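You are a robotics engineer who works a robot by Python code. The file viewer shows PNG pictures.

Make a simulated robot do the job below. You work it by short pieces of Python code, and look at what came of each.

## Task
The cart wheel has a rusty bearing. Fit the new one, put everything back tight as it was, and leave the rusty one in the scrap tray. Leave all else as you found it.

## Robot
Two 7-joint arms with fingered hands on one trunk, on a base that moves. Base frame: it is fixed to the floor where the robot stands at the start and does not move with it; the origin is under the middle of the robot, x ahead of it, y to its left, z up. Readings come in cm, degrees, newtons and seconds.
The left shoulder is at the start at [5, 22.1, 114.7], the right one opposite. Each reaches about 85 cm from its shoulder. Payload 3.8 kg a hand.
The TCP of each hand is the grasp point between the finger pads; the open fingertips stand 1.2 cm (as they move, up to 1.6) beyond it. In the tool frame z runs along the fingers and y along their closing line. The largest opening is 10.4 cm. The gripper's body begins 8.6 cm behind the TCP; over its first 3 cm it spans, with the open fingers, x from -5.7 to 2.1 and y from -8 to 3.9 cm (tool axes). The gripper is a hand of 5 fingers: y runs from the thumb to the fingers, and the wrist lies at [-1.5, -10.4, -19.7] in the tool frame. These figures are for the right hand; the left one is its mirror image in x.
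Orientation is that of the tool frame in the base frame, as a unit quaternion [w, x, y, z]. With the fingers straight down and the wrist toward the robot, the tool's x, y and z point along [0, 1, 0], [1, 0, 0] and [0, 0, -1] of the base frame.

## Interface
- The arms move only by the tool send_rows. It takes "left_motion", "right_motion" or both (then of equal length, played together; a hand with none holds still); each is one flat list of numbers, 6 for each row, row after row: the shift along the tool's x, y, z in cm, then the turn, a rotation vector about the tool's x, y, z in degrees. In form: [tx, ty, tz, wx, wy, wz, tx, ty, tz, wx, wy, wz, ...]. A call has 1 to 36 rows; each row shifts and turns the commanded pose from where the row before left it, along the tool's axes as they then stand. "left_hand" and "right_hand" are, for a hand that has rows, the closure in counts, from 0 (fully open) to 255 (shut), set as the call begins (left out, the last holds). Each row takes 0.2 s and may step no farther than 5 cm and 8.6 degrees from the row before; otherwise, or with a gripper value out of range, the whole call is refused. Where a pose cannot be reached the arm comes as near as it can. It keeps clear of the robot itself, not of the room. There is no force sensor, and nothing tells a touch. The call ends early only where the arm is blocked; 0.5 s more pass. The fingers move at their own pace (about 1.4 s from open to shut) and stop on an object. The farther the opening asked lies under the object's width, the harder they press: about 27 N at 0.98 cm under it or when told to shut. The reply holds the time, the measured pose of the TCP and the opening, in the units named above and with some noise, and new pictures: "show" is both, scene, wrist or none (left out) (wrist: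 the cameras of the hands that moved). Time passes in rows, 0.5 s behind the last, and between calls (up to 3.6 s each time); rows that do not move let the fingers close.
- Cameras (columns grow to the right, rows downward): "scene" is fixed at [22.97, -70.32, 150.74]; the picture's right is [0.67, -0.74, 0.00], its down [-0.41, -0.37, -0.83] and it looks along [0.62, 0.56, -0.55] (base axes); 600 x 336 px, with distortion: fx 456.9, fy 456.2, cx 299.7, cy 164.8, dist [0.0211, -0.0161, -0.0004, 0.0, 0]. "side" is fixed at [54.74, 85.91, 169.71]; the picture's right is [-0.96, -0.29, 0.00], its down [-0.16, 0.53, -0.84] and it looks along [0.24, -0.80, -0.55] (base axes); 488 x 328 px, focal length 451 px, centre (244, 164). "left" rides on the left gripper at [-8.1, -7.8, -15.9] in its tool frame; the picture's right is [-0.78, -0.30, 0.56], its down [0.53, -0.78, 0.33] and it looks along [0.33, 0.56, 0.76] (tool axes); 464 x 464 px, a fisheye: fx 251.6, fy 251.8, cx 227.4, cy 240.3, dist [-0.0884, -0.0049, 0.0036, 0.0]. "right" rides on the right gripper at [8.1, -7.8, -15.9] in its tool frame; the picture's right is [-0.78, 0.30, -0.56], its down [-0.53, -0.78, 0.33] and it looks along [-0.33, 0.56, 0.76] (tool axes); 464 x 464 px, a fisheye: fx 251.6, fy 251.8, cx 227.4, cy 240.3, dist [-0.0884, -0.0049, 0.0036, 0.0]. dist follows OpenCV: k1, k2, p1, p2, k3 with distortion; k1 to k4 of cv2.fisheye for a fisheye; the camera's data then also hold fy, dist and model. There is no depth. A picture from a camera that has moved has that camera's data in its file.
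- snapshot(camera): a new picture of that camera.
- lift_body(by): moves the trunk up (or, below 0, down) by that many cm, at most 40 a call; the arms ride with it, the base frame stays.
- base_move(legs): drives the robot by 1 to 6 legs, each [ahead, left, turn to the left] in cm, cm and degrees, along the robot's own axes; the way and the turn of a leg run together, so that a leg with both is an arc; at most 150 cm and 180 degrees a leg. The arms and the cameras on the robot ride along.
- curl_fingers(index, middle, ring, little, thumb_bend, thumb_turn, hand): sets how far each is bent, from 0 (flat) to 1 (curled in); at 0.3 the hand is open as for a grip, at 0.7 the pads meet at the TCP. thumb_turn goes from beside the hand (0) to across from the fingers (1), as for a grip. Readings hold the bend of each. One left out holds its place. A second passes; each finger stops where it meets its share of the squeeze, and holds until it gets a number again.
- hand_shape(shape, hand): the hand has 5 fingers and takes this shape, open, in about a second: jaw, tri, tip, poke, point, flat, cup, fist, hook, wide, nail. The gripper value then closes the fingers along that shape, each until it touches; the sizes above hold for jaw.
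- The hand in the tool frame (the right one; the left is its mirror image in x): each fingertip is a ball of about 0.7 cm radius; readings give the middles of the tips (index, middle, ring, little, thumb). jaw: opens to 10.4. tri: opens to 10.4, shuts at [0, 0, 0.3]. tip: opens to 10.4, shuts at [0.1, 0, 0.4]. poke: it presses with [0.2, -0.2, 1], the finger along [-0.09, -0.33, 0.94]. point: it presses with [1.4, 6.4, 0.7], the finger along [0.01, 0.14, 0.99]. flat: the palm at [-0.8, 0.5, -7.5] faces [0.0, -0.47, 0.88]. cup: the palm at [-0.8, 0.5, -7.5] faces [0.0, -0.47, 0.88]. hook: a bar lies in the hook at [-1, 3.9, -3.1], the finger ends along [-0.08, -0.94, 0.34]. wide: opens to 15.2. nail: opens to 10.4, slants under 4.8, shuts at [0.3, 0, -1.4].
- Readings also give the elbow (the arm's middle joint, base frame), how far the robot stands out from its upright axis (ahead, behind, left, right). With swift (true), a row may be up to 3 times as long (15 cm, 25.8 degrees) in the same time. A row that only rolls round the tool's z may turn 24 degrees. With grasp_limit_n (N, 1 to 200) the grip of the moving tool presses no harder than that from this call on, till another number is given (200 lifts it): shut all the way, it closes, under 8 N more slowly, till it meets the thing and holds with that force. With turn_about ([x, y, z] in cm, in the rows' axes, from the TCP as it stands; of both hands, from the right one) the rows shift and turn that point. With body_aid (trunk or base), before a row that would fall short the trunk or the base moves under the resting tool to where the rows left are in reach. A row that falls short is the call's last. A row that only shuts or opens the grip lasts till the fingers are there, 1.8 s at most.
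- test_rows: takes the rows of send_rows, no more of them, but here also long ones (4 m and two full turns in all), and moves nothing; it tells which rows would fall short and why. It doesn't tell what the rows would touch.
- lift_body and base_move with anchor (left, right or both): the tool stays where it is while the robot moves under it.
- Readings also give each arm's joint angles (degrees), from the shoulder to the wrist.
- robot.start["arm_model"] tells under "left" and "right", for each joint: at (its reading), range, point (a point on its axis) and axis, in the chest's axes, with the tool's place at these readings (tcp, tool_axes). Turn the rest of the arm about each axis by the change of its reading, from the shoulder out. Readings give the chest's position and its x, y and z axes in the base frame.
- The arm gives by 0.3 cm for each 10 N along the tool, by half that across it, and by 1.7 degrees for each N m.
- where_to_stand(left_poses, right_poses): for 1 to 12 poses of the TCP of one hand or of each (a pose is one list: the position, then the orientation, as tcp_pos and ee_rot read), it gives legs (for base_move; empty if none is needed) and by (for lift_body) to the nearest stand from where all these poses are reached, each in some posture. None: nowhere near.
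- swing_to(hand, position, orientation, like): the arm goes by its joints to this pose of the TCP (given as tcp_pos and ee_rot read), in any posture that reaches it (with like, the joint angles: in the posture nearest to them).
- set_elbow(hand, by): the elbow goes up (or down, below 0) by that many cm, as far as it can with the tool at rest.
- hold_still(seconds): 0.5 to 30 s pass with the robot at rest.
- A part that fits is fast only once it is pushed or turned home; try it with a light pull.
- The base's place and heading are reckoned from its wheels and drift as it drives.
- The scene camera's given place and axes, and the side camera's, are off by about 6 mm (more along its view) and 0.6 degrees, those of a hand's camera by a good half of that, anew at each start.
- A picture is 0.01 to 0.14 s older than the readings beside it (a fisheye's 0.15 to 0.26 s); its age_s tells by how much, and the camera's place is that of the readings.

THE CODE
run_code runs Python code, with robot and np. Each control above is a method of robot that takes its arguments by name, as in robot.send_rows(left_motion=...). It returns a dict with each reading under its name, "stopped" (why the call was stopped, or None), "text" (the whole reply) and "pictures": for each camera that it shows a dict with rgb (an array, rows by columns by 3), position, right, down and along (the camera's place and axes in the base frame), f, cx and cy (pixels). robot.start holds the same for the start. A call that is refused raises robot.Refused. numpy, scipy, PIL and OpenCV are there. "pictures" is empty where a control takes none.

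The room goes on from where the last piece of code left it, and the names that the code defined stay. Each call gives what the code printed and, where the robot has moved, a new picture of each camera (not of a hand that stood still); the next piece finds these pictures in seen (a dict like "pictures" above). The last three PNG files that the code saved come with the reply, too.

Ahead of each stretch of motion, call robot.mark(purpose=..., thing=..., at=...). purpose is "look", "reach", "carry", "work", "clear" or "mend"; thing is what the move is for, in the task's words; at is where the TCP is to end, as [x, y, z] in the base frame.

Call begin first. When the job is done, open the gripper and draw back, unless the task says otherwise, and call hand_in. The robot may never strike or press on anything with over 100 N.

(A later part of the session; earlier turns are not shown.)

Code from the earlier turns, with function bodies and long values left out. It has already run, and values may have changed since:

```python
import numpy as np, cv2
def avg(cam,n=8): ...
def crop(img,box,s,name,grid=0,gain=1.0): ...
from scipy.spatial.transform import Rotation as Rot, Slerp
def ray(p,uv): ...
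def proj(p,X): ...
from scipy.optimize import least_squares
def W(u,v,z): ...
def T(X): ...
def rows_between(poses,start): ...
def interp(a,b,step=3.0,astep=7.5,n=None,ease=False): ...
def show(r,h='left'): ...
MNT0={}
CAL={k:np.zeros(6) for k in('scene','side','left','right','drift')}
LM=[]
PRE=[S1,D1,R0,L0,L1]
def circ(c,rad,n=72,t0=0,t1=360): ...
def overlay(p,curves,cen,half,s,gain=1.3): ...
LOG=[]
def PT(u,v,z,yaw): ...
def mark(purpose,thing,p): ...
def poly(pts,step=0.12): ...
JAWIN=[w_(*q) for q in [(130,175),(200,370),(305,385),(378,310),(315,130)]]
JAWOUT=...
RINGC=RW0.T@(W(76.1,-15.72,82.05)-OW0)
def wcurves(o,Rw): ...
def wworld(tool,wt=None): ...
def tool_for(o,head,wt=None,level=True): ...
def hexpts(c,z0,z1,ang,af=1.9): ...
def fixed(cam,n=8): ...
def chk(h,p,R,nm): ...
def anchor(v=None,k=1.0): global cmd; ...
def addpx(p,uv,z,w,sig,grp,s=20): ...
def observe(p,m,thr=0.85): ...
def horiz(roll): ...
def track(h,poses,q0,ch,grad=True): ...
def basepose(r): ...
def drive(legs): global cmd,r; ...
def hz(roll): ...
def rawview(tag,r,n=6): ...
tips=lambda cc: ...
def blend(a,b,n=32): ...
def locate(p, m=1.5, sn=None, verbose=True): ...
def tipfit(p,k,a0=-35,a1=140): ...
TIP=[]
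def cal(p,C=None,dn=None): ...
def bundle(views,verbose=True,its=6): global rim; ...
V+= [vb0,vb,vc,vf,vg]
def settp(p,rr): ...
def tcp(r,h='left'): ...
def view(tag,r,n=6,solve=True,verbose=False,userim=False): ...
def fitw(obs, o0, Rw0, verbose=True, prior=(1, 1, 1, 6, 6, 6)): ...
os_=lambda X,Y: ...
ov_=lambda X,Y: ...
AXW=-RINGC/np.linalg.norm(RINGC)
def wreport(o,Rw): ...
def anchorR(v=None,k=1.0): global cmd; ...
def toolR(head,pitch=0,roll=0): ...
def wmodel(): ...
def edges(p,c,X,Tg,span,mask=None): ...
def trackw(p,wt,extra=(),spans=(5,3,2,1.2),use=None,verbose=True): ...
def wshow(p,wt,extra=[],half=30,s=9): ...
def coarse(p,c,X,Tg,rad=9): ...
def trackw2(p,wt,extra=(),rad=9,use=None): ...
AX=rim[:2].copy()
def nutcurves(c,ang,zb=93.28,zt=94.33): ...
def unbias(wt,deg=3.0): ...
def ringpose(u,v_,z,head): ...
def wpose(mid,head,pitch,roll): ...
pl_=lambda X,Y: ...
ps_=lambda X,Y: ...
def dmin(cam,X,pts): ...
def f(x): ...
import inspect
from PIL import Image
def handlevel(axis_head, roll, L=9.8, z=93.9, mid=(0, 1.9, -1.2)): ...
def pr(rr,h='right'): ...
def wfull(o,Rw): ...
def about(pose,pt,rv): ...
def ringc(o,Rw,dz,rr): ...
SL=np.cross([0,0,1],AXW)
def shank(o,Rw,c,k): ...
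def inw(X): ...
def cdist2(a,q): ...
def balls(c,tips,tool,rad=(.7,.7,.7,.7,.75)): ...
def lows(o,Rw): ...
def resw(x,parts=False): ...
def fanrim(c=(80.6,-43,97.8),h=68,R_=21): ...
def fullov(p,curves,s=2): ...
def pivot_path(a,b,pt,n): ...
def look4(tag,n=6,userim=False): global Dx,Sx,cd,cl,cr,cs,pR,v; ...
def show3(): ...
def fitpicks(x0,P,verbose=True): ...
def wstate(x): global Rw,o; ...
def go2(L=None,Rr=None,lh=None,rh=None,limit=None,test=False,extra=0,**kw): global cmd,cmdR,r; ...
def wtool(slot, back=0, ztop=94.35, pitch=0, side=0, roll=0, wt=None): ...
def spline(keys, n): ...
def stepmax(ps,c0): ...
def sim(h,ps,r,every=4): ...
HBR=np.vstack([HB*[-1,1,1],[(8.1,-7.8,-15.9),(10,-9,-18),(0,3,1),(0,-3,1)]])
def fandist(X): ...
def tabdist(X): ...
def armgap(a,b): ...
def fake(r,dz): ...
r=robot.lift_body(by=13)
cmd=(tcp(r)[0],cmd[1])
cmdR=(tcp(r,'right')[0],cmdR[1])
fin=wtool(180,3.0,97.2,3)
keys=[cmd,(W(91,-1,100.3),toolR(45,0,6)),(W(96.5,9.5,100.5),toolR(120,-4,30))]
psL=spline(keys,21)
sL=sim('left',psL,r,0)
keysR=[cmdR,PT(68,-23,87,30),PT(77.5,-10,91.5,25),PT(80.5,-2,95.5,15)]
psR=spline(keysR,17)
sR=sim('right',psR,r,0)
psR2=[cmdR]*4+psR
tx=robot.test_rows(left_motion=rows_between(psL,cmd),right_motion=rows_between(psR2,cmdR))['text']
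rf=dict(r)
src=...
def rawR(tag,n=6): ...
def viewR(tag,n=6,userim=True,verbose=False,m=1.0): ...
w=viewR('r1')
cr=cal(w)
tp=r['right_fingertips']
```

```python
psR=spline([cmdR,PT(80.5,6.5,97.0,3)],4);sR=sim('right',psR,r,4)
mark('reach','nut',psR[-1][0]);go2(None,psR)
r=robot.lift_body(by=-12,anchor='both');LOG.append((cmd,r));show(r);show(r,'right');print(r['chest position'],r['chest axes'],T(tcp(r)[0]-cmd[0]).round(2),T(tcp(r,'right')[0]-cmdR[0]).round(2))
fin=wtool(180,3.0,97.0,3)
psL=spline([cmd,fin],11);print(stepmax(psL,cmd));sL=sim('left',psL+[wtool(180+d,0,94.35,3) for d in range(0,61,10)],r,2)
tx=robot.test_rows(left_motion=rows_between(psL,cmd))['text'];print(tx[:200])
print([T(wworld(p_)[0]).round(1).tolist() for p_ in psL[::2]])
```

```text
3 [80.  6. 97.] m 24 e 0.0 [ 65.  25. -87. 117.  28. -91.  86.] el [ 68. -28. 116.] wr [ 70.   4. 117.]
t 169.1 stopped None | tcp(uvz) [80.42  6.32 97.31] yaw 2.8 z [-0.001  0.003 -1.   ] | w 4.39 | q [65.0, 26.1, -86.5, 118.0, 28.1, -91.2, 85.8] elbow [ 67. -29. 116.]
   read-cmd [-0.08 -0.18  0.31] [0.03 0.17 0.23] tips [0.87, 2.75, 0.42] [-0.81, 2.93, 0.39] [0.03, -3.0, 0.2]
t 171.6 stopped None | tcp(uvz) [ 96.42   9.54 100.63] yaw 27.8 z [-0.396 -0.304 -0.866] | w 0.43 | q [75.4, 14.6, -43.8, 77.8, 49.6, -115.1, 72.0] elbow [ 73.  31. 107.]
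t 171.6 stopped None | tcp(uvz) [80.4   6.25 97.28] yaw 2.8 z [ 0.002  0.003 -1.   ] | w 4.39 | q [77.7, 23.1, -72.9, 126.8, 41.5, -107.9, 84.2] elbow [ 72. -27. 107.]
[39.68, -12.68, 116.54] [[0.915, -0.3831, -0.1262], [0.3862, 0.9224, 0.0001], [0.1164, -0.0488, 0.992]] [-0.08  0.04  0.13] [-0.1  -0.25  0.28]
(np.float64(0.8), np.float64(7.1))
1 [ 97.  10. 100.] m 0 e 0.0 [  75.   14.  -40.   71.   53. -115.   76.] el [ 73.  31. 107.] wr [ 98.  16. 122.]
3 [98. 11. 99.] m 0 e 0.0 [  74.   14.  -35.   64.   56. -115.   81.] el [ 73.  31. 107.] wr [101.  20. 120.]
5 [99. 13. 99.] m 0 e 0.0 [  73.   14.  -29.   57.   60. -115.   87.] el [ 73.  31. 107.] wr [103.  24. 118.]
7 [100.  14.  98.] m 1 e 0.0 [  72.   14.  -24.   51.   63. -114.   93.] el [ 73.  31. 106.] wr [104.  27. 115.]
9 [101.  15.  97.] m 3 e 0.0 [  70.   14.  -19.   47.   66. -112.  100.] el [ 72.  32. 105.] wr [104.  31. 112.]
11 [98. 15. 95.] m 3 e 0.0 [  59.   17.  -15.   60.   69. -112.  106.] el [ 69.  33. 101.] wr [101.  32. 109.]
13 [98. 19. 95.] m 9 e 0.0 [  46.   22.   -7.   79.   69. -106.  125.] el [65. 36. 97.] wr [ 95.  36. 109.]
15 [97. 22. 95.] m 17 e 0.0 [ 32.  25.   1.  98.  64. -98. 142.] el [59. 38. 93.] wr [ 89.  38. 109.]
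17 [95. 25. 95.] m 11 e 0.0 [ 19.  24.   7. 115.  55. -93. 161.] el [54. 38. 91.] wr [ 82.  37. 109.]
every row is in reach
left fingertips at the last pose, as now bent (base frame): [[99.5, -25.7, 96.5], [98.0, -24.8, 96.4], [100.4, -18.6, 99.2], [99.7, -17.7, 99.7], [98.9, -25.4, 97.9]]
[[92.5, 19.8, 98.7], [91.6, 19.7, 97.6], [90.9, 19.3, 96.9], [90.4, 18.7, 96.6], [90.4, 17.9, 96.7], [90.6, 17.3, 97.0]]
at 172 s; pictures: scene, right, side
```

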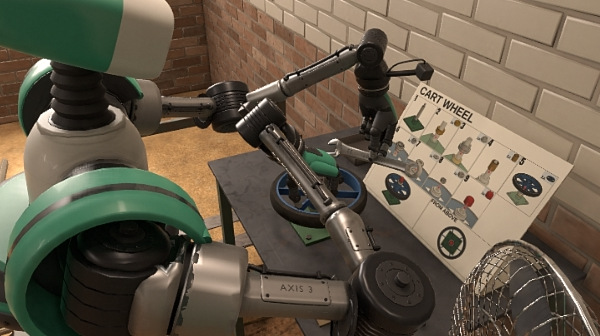

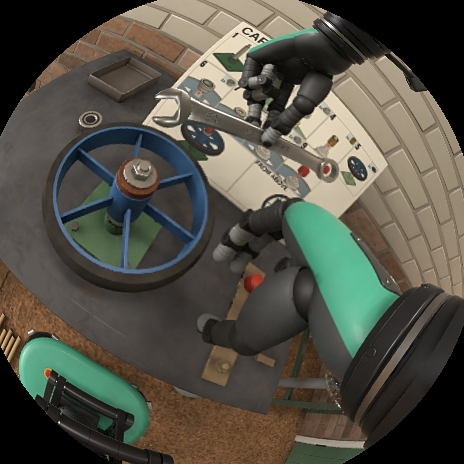

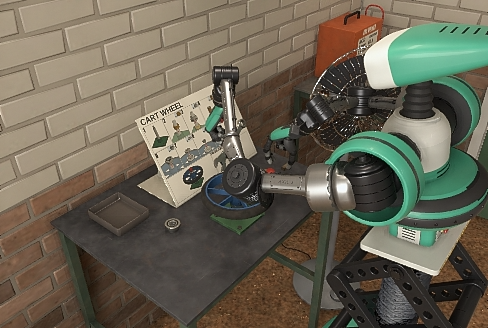

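```python
w=viewR('r2');v=view('l2',r,6,userim=True);Sx=fixed('scene',6);cr=cal(w);cl=cal(v);cs=cal(Sx)
o,Rw=wworld(cl['tool']);wreport(o,Rw)
Image.fromarray(crop(w['rgb'],(140,70,350,200),8,None,10,1.1)).save('a.png')
Image.fromarray(np.hstack([overlay(w,wfull(o,Rw),o,30,14,1.1),overlay(w,wfull(o,Rw),o+Rw@RINGC,30,14,1.1)])).save('b.png')
```

```text
viewR 50 r2 n 17 rim 59 tool [80.34  6.34 97.33] tool-cmd [-0.16 -0.16  0.33] [0.03 0.13 0.11] dn [ 0.05  0.06  0.1   0.07 -0.05 -0.06] cal [-0.13  0.25 -0.07 -0.04  0.31 -0.24]
view 51 l2 n 23 tool [ 96.39   9.47 100.68] tool-cmd [-0.11 -0.03  0.18] [ 0.03 -0.08 -0.01] dn [0.05 0.   0.07 0.21 0.05 0.04]
seat [92.71 19.68 99.25] ring [ 98.69   0.63 101.73] heading 107.4 pitch -7.1 roll(left up) -50.8 slot 116.4
at 172 s; pictures: a.png, b.png
```

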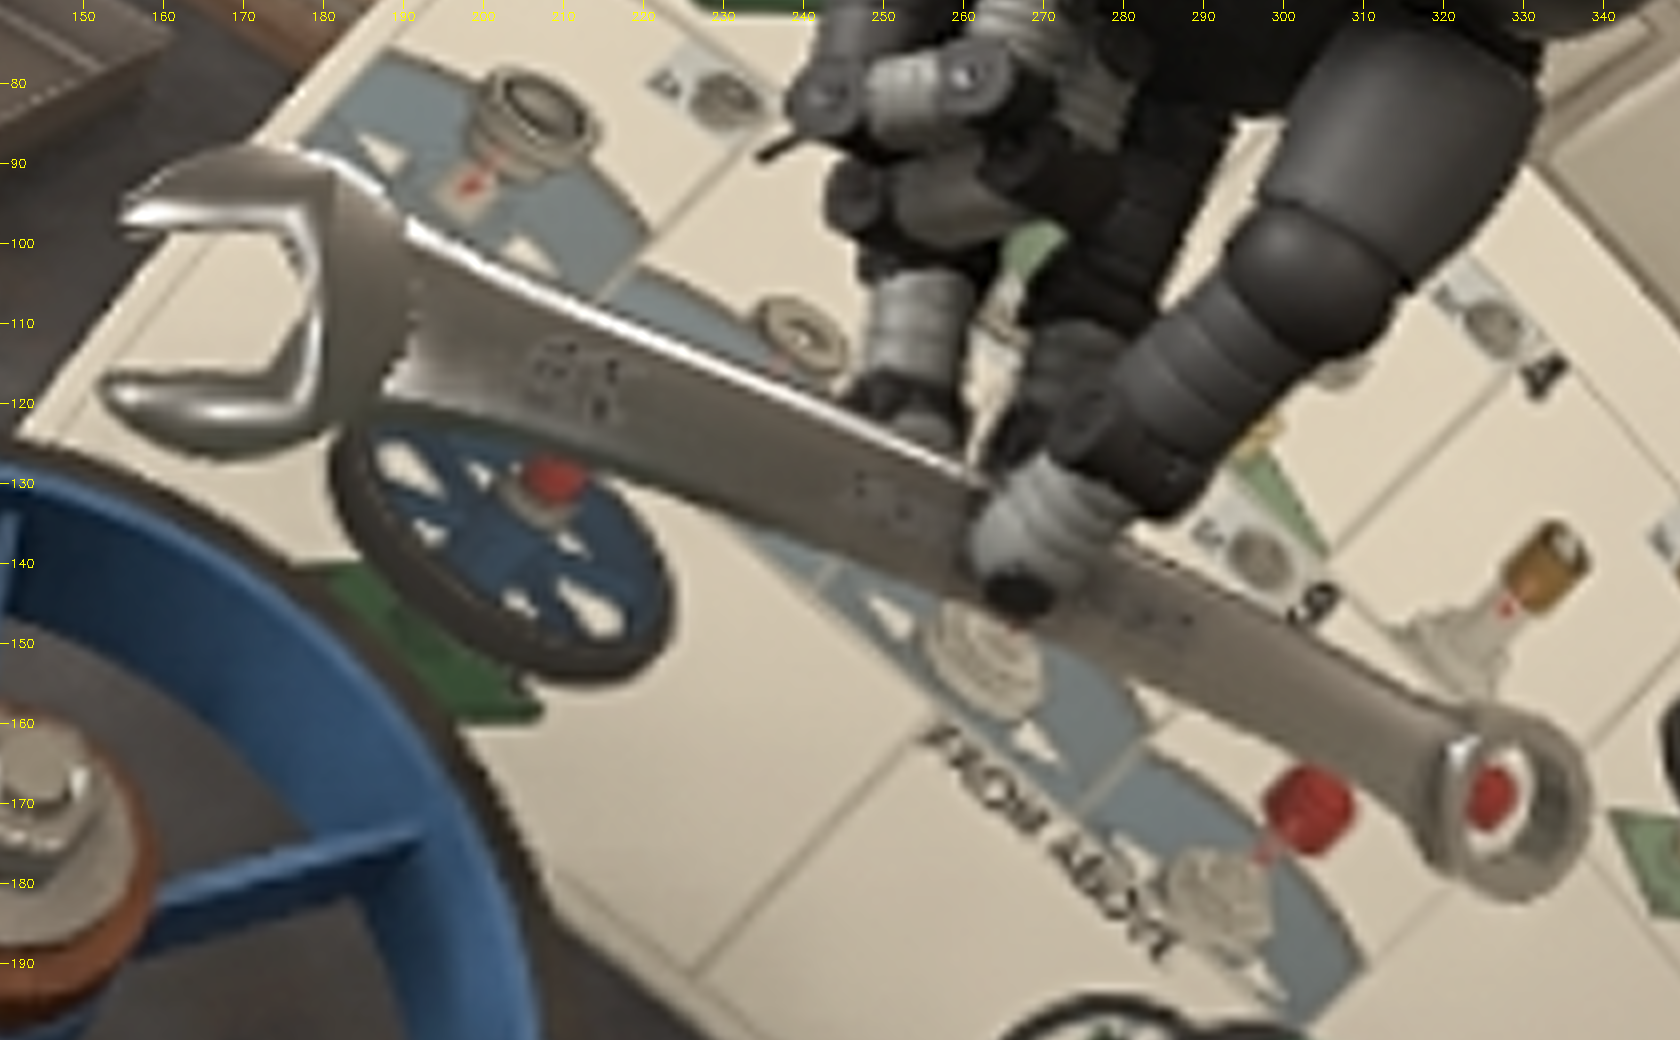

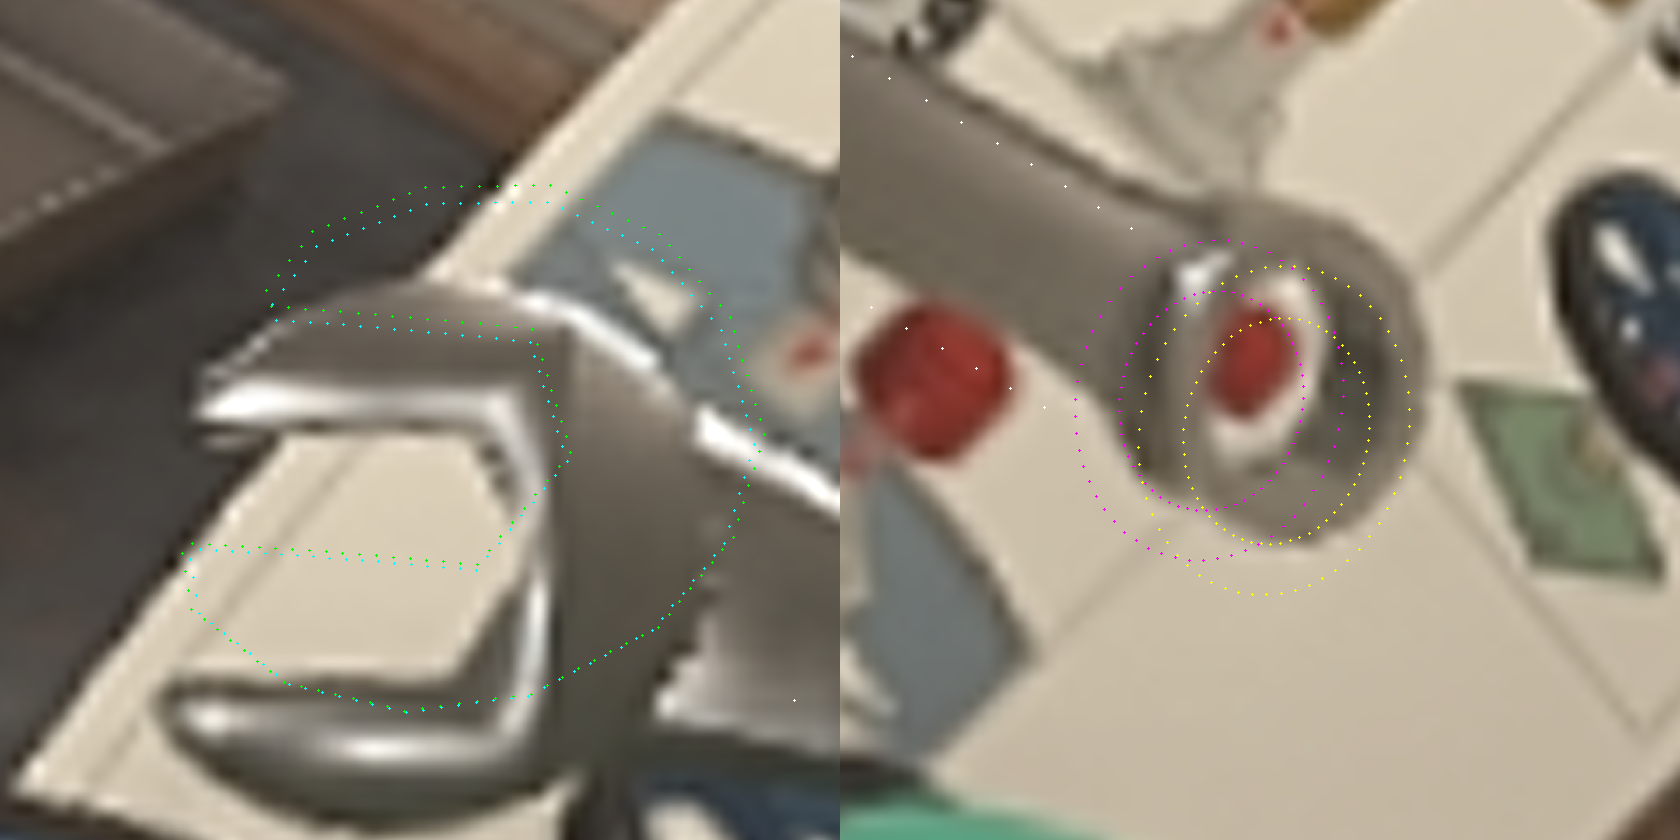

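```python
def outline_pts():
    Pn=[];full=np.vstack([JAWOUT[:5]]),np.vstack([JAWOUT[-6:]]),JAWIN
    cen=np.array([-.3,0,0])
    for j,pts in enumerate(full):
        for a,b in zip(pts[:-1],pts[1:]):
            n=max(2,int(np.linalg.norm(b-a)/.15));tg=(b-a)/np.linalg.norm(b-a);m=np.array([tg[1],-tg[0],0])
            if (m@((a+b)/2-cen)>0)!=(j<2):m=-m
            for k in (np.arange(n)+.5)/n:Pn.append((a+(b-a)*k,tg,m,0,-JT,'in' if j==2 else 'out'))
    for a in np.linspace(0,2*np.pi,40,endpoint=False):
        m=np.array([np.cos(a),np.sin(a),0])
        if m@AXW<0.6:Pn.append((RINGC+1.53*m,np.array([-m[1],m[0],0]),m,.12,-.92,'ring'))
    return Pn
JT=0.8
def sil(c,o,Rw,parts):
    cam=Rw.T@(c['position']-o);X=[];Tg=[];tag=[]
    for p_,tg,m,zt,zb,k in outline_pts():
        if k in parts:far=(p_-cam)@m>0;X.append(p_+[0,0,zt if far==(cam[2]>-.4) else zb]);Tg.append(tg);tag.append(k)
    for l in np.r_[np.arange(3.5,6.6,.3),np.arange(12.2,15.6,.3)]:
        k='s1' if l<9 else 's2'
        if k not in parts:continue
        P0=RINGC+l*AXW+[0,0,-.4];d=P0-cam;n=np.array([-d[2],d@SL]);n/=np.linalg.norm(n);a,b=SW,0.22;h=np.hypot(a*n[0],b*n[1])
        for sg in(1,-1):X.append(P0+sg*(a*a*n[0]/h*SL+[0,0,b*b*n[1]/h]));Tg.append(AXW);tag.append(k)
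    return np.array(X),np.array(Tg),np.array(tag)
SW=0.95
def fitauto(views,o,Rw,spans=(4,2.5,1.5,1.2),prior=(.6,.6,.6,4,4,4),verbose=True,masks=None):
    o0,R0_=o.copy(),Rw.copy();mid=RINGC/2
    def mk(x):
        R2=R0_@Rot.from_rotvec(np.radians(x[3:])).as_matrix();return o0+R0_@mid+x[:3]-R2@mid,R2
    x=np.zeros(6)
    for span in spans:
        E=[]
        for j,(p,parts,sg) in enumerate(views):
            c=cal(p);X,Tg,tag=sil(c,o,Rw,parts);e,n,ok=edges(p,c,o+X@Rw.T,Tg@Rw.T,span if p['kind'] in MNT0 else min(span,1.5))
            if masks and masks[j] is not None:ok&=masks[j](X,tag)
            E.append((c,e[ok],n[ok],X[ok],sg,tag[ok]))
        def f(x):
            o2,R2=mk(x);return np.r_[np.concatenate([((proj(c,o2+m@R2.T)-e)*n).sum(1)/sg for c,e,n,m,sg,_ in E]),x/np.array(prior)]
        s=least_squares(f,x,loss='cauchy',f_scale=max(1,span/1.5));x=s.x;o,Rw=mk(x)
    fitauto.E=E
    if verbose:print('res',[{k:round(float(np.median(np.abs(((proj(c,o+m@Rw.T)-e)*n).sum(1))[tag==k])),2) for k in set(tag)} for c,e,n,m,sg,tag in E])
    return o,Rw
def inhand(o,Rw,tool):
    wt=(tool[1].T@(o-tool[0]),tool[1].T@Rw);a=wt[1]@AXW;g=wt[0]+wt[1]@[0,0,-.4];k=g[0]/a[0];g=g-a*k
    print('in hand: grip l %.2f at'%(20.12-k),g.round(2),'axis',a.round(3),'n',wt[1][:,2].round(3));return wt
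def showsil(p,o,Rw,cen,half,s,extra=[],parts=('in','out','ring','s1','s2'),gain=1.1):
    X,_,_=sil(cal(p),o,Rw,parts);return overlay(p,[o+X@Rw.T]+extra,cen,half,s,gain)
o,Rw=fitw([(cr,np.array([-1.03,0,-.4]),np.array([177.5,107.])),(cr,RINGC+[0,0,.12],np.array([329.5,170.7])),(cl,RINGC+[0,0,.12],proj(cl,o+Rw@(RINGC+[0,0,.12]))[0]+[-.5,-4])],o,Rw,False,(.5,.5,.5,3,5,5));wreport(o,Rw)
o,Rw=fitauto([(w,('in','out','ring','s1','s2'),.4),(v,('ring','s1'),.5)],o,Rw);wreport(o,Rw);WT=inhand(o,Rw,cl['tool'])
Image.fromarray(np.hstack([showsil(w,o,Rw,o,30,14),showsil(w,o,Rw,o+Rw@(RINGC+2*AXW),30,14)])).save('a.png')
Image.fromarray(np.hstack([showsil(v,o,Rw,o+Rw@(RINGC+3*AXW),60,7),showsil(Sx,o,Rw,o+Rw@(RINGC+12*AXW),42,10)])).save('b.png')
```

```text
seat [92.13 19.36 98.63] ring [ 98.99   0.78 102.14] heading 110.3 pitch -10.1 roll(left up) -49.6 slot 119.5
res [{np.str_('in'): 0.2, np.str_('ring'): 0.18, np.str_('out'): 0.28, np.str_('s2'): 0.48, np.str_('s1'): 0.44}, {np.str_('s1'): 0.74, np.str_('ring'): 0.29}]
seat [91.66 19.18 99.02] ring [ 99.08   0.73 102.14] heading 111.9 pitch -8.9 roll(left up) -48.7 slot 121.3
in hand: grip l 9.18 at [ 0.   -0.3   0.43] axis [0.986 0.164 0.004] n [ 0.162 -0.967 -0.198]
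at 172 s; pictures: a.png, b.png
```

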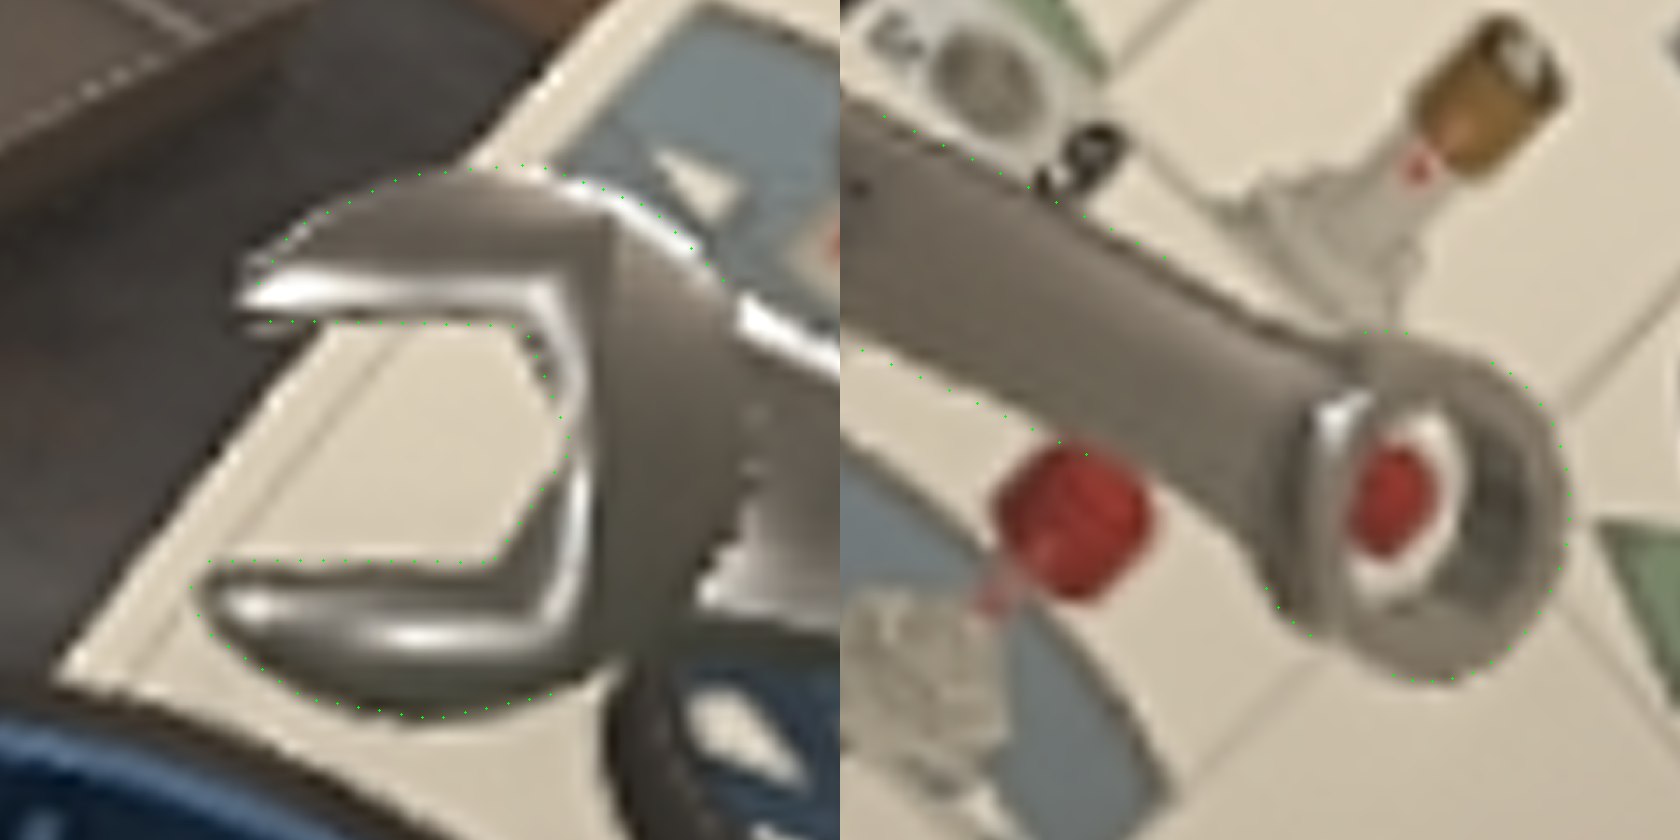

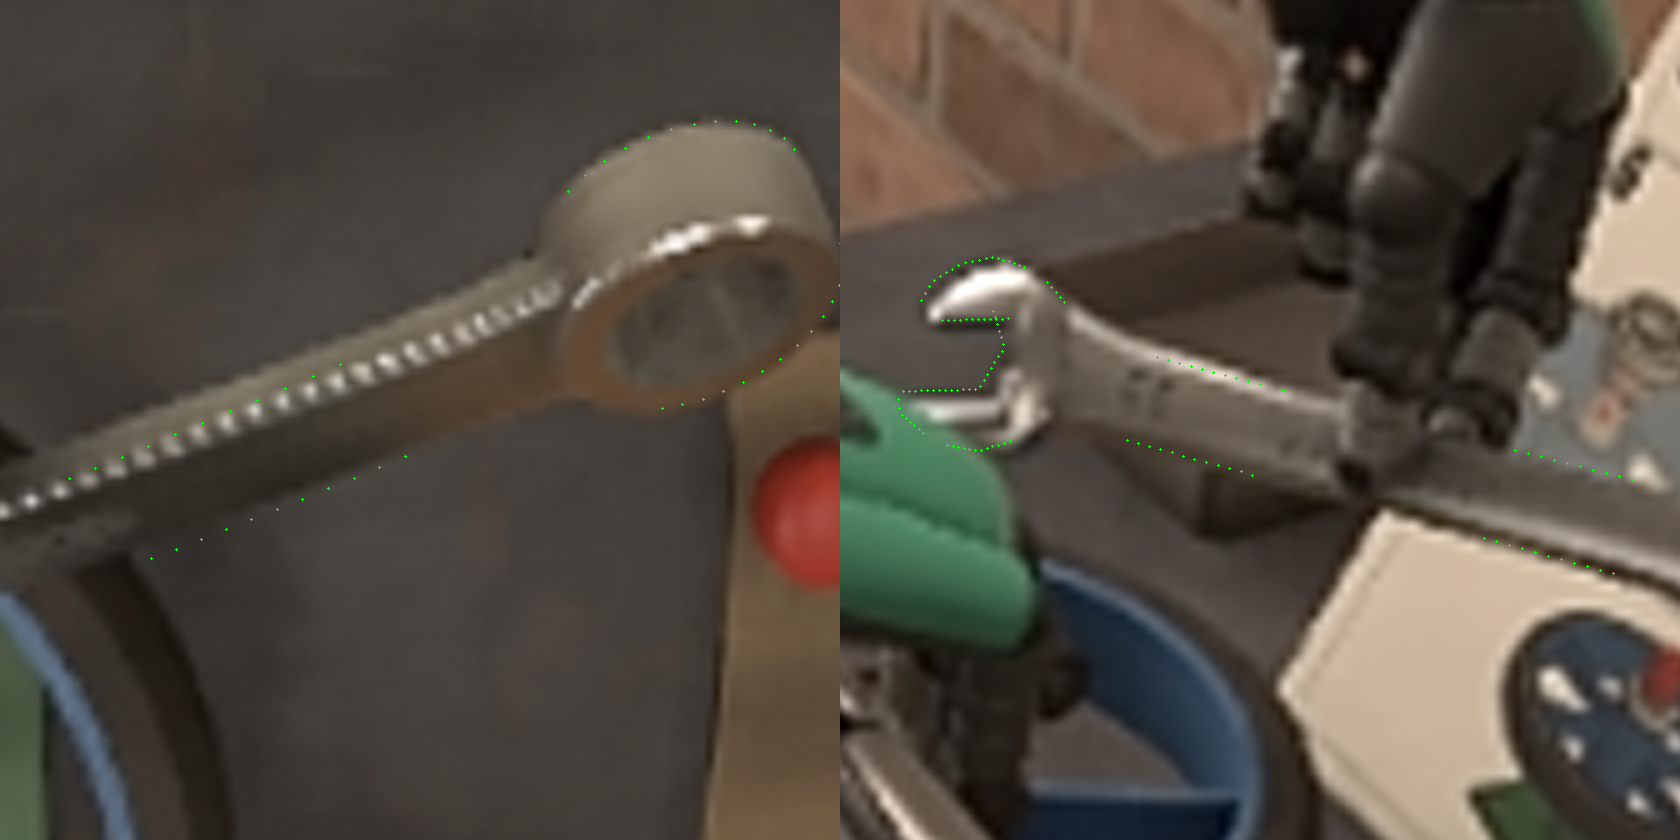

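```python
src=inspect.getsource(fitauto).replace("masks=None):","masks=None,tips=None):").replace("x/np.array(prior)]","x/np.array(prior),([] if tips is None else (((tips-o2)@R2)[:,2]+.4-np.array([-.71,-.71,.76]))/0.025)]")
exec(src,globals())
def tipsW(c,rr):t,R=c['tool'];return np.array([t+R@np.array(rr['left_fingertips'][i]) for i in(0,1,4)])
o,Rw=fitauto([(w,('in','out','ring','s1','s2'),.4),(v,('ring',),.4),(Sx,('in','out','s1','s2'),.5)],o,Rw,spans=(3,2,1.5,1.2),tips=tipsW(cl,r));wreport(o,Rw);WT=inhand(o,Rw,cl['tool']);print([inw(X) for X in tipsW(cl,r)])
Image.fromarray(np.hstack([showsil(w,o,Rw,o,30,10),showsil(v,o,Rw,o+Rw@(RINGC+2*AXW),50,6),showsil(Sx,o,Rw,o+Rw@(RINGC+15*AXW),30,10)])).save('a.png')
anchorR(v,0.5)
fin=wtool(180,3.0,96.3,3)
psL=spline([cmd,(cmd[0]*.5+fin[0]*.5+[0,0,.7],interp(cmd,fin,n=2)[0][1]),fin],11);print(stepmax(psL,cmd));print([T(wworld(p_)[0]).round(1).tolist() for p_ in psL[::2]],[round(lows(*wworld(p_))[0][2],1) for p_ in psL])
go2(psL,test=True)
```

```text
res [{np.str_('in'): 0.57, np.str_('ring'): 0.12, np.str_('out'): 0.56, np.str_('s2'): 0.65, np.str_('s1'): 0.46}, {np.str_('ring'): 0.17}, {np.str_('s1'): 0.17, np.str_('in'): 0.57, np.str_('s2'): 0.71, np.str_('out'): 0.3}]
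seat [92.14 19.32 98.71] ring [ 99.08   0.75 102.14] heading 110.5 pitch -9.8 roll(left up) -47.8 slot 120.1
in hand: grip l 9.22 at [ 0.   -0.02  0.45] axis [0.981 0.192 0.006] n [ 0.189 -0.958 -0.214]
[array([ 8.63, -0.28, -0.75]), array([10.39, -0.35, -0.74]), array([ 9.29, -0.19,  0.75])]
(np.float64(0.9), np.float64(6.7))
[[91.9, 19.4, 98.4], [91.1, 19.3, 97.7], [90.5, 19.0, 97.2], [90.2, 18.4, 96.8], [90.3, 17.8, 96.4], [90.6, 17.3, 96.3]] [np.float64(96.4), np.float64(96.1), np.float64(95.9), np.float64(95.7), np.float64(95.5), np.float64(95.4), np.float64(95.3), np.float64(95.3), np.float64(95.3), np.float64(95.4), np.float64(95.4)]
11 rows: every row is in reach
left fingertips at the last pose, as now bent (base frame): [[99.6, -25.7, 95.6], [98.2, -24.6, 95.4], [101.0, -18.7, 98.6], [100.3, -17.7, 99.0], [99.0, -25.4, 97.0]]
at 172 s; pictures: scene, side, a.png
```

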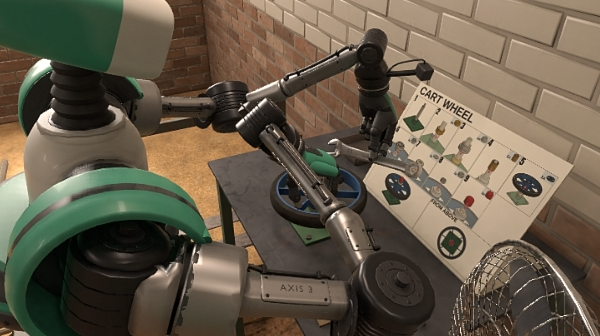

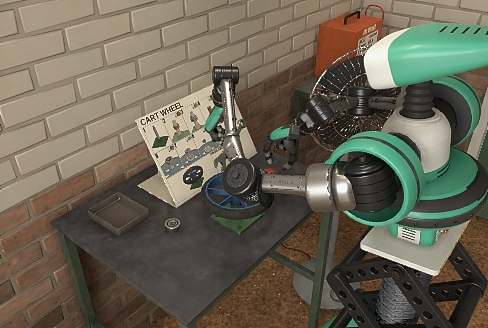

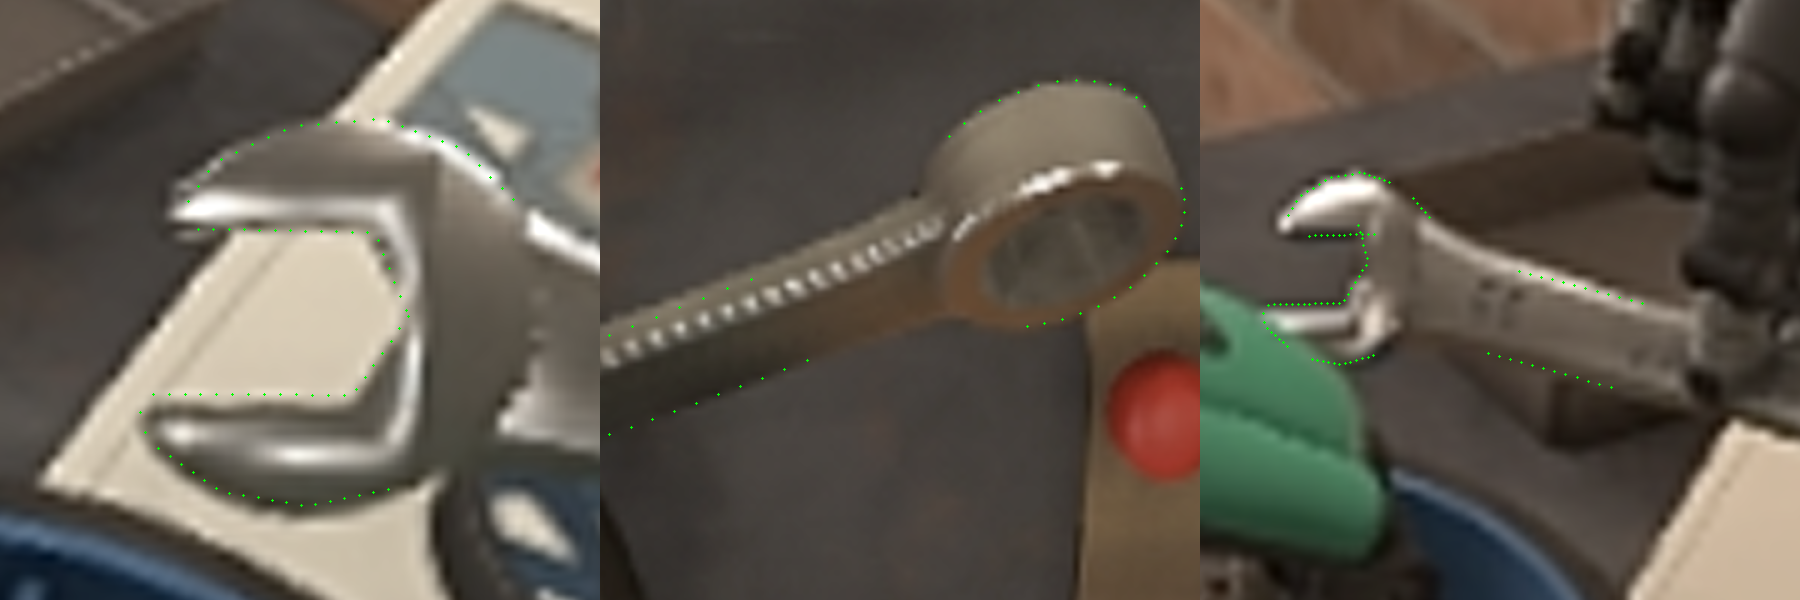

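```python
X,Tg,tag=sil(cr,o,Rw,('in','out'));e,n,ok=edges(w,cr,o+X@Rw.T,Tg@Rw.T,1.8)
cam=Rw.T@(cr['position']-o);out=[]
for q,x_ in zip(e,X):
    d=Rw.T@np.array(ray(cr,q)).ravel()[-3:];out.append(cam+d*(x_[2]-cam[2])/d[2])
out=np.array(out)
import matplotlib
print(np.c_[X[:,:2],out[:,:2]-X[:,:2]][ok][::2].round(2).tolist())
```

```text
Traceback (most recent call last):
  File "code122", line 6, in <module>
    import matplotlib
ModuleNotFoundError: No module named 'matplotlib'
at 172 s; pictures: none, as the robot has not moved
```

```python
for a,b,k in list(zip(X,out,ok))[::2]:
    if k:print(a[:2].round(2),b[:2].round(2),round(np.hypot(b[0]+.25,b[1]),2))
```

```text
[1.56 1.14] [1.51 1.13] 2.09
[1.39 1.5 ] [1.41 1.55] 2.27
[1.13 1.67] [1.16 1.73] 2.23
[0.87 1.84] [0.9 1.9] 2.22
[0.6  1.98] [0.6  2.05] 2.22
[0.3  2.03] [0.31 2.15] 2.22
[-0.    2.07] [0.   2.17] 2.19
[-0.3   2.09] [-0.34  2.21] 2.21
[-0.59  2.02] [-0.63  2.14] 2.17
[-0.89  1.94] [-0.91  2.03] 2.13
[-1.87 -1.27] [-1.88 -1.28] 2.07
[-1.62 -1.51] [-1.67 -1.58] 2.12
[-1.36 -1.75] [-1.38 -1.78] 2.11
[-1.09 -1.89] [-1.06 -1.77] 1.95
[-0.8  -1.99] [-0.81 -2.  ] 2.08
[-0.52 -2.09] [-0.52 -2.1 ] 2.12
[-0.18 -2.08] [-0.2  -2.01] 2.01
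[ 0.17 -2.03] [ 0.18 -2.08] 2.13
[ 0.51 -1.96] [ 0.53 -1.99] 2.14
[ 0.8  -1.79] [ 0.84 -1.84] 2.14
[ 1.1  -1.61] [ 1.13 -1.67] 2.17
[ 1.29 -1.32] [ 1.42 -1.41] 2.19
[1.46 0.95] [1.44 1.09] 2.01
[1.14 0.95] [1.13 1.04] 1.72
[0.82 0.95] [0.8  1.09] 1.51
[0.5  0.95] [0.49 1.06] 1.29
[0.18 0.95] [0.17 1.02] 1.1
[-0.14  0.94] [-0.15  1.08] 1.09
[-0.46  0.94] [-0.47  1.04] 1.06
[-0.64  0.74] [-0.68  0.77] 0.88
[-0.78  0.47] [-0.81  0.49] 0.74
[-0.92  0.2 ] [-0.93  0.21] 0.71
[-0.99 -0.07] [-1.08 -0.12] 0.84
[-0.83 -0.39] [-0.78 -0.36] 0.64
[-0.68 -0.7 ] [-0.63 -0.67] 0.77
[-0.49 -0.94] [-0.47 -1.1 ] 1.12
[-0.17 -0.94] [-0.17 -0.94] 0.95
[ 0.15 -0.94] [ 0.15 -0.94] 1.03
[ 0.47 -0.94] [ 0.47 -0.93] 1.17
[ 0.79 -0.94] [ 0.79 -0.93] 1.39
[ 1.1  -0.94] [ 1.12 -1.05] 1.72
at 172 s; pictures: none, as the robot has not moved
```

```python
sh=np.array([.08,.06,0]);o=o+Rw@sh;RINGC=RINGC-sh;AXW=-RINGC/np.linalg.norm(RINGC);SL=np.cross([0,0,1],AXW)
JAWIN=np.array([(1.5,1.0,0),(-.58,1.0,0),(-1.15,0,0),(-.58,-1.0,0),(1.4,-1.0,0)])
JAWOUT=np.array([(-.33+2.16*np.cos(a),2.16*np.sin(a),0) for a in np.radians([30,48,66,86,106,135,160,190,-142,-120,-98,-76,-54,-32])])
o,Rw=fitauto([(w,('in','out','ring','s1','s2'),.4),(v,('ring',),.4),(Sx,('in','out','s1','s2'),.5)],o,Rw,spans=(2,1.5,1.2),tips=tipsW(cl,r));wreport(o,Rw);WT=inhand(o,Rw,cl['tool'])
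fin=wtool(180,3.0,96.3,3)
psL=spline([cmd,(cmd[0]*.5+fin[0]*.5+[0,0,.7],interp(cmd,fin,n=2)[0][1]),fin],11)
mark('carry','wrench',fin[0]);go2(psL,extra=1)
def lookW(tag,spans=(4,2.5,1.5,1.2),scene=('s1','s2','ring'),jaw=('in','out'),masks=None,ang=0):
    global w,v,Sx,cr,cl,cs,o,Rw,WT
    w=viewR('r'+tag);v=view('l'+tag,r,6,userim=True);Sx=fixed('scene',6);cr=cal(w);cl=cal(v);cs=cal(Sx)
    o,Rw=wworld(cl['tool']);print('predicted',end=' ');wreport(o,Rw)
    o,Rw=fitauto([(w,jaw+('s2',),.4),(v,('ring',),.4)],o,Rw,spans=spans,tips=tipsW(cl,r),masks=masks);wreport(o,Rw);WT=inhand(o,Rw,cl['tool'])
    Image.fromarray(np.hstack([showsil(w,o,Rw,(o+W(*AX,94))/2,45,10,[hexpts(AX,ang,94.35)] if False else nutcurves(AX,ang)[1:3]),showsil(v,o,Rw,o+Rw@(RINGC+3*AXW),75,6)])).save('a.png')
lookW('so')
Image.fromarray(np.hstack([crop(w['rgb'],(100,90,290,240),5,None,0,1.2),showsil(Sx,o,Rw,o+Rw@(RINGC+12*AXW),62,6)[:744][:750].repeat(1,0) if False else crop(Sx['rgb'],(290,100,440,250),5,None,0,1.2)])).save('b.png')
```

```text
res [{np.str_('in'): 0.2, np.str_('ring'): 0.18, np.str_('out'): 0.33, np.str_('s2'): 0.58, np.str_('s1'): 0.59}, {np.str_('ring'): 0.07}, {np.str_('s1'): 0.17, np.str_('in'): 0.26, np.str_('s2'): 0.7, np.str_('out'): 0.3}]
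seat [92.09 19.38 98.63] ring [ 99.07   0.77 102.15] heading 110.6 pitch -10.0 roll(left up) -47.4 slot 120.1
in hand: grip l 9.14 at [ 0.   -0.02  0.47] axis [0.981 0.193 0.01 ] n [ 0.19  -0.957 -0.219]
t 174.4 stopped None | tcp(uvz) [101.39  15.17  96.44] yaw 109.2 z [-0.23  -0.945 -0.232] | w 0.43 | q [76.5, 20.8, -41.4, 42.2, 87.0, -105.4, 99.5] elbow [ 73.  34. 108.]
   read-cmd [-0.04  0.03 -0.11] [-0.07  0.24 -0.2 ] tips [-0.73, 0.64, 0.33] [0.99, 0.98, 0.27] [0.2, -0.69, 0.1]
viewR 52 rso n 27 rim 54 tool [80.38  6.29 97.2 ] tool-cmd [-0.12 -0.21  0.2 ] [0.12 0.1  0.16] dn [-0.01  0.09  0.02  0.07 -0.03 -0.03] cal [-0.1   0.23 -0.07 -0.05  0.31 -0.25]
view 53 lso n 12 tool [101.38  15.07  96.26] tool-cmd [-0.05 -0.07 -0.28] [ 0.24  0.24 -0.15] dn [ 0.03  0.03 -0.1   0.29  0.04  0.05]
predicted seat [90.6  17.22 96.06] ring [110.19  12.44  97.02] heading 166.3 pitch -2.7 roll(left up) -0.4 slot 179.8
res [{np.str_('s2'): 0.35, np.str_('in'): 0.15, np.str_('out'): 0.63}, {np.str_('ring'): 0.23}]
seat [90.78 17.29 96.4 ] ring [110.32  12.26  96.92] heading 165.5 pitch -1.5 roll(left up) -3.6 slot 179.1
in hand: grip l 9.29 at [ 0.   -0.12  0.45] axis [ 0.985  0.175 -0.008] n [ 0.171 -0.971 -0.166]
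at 174 s; pictures: scene, left, side, a.png, b.png
```

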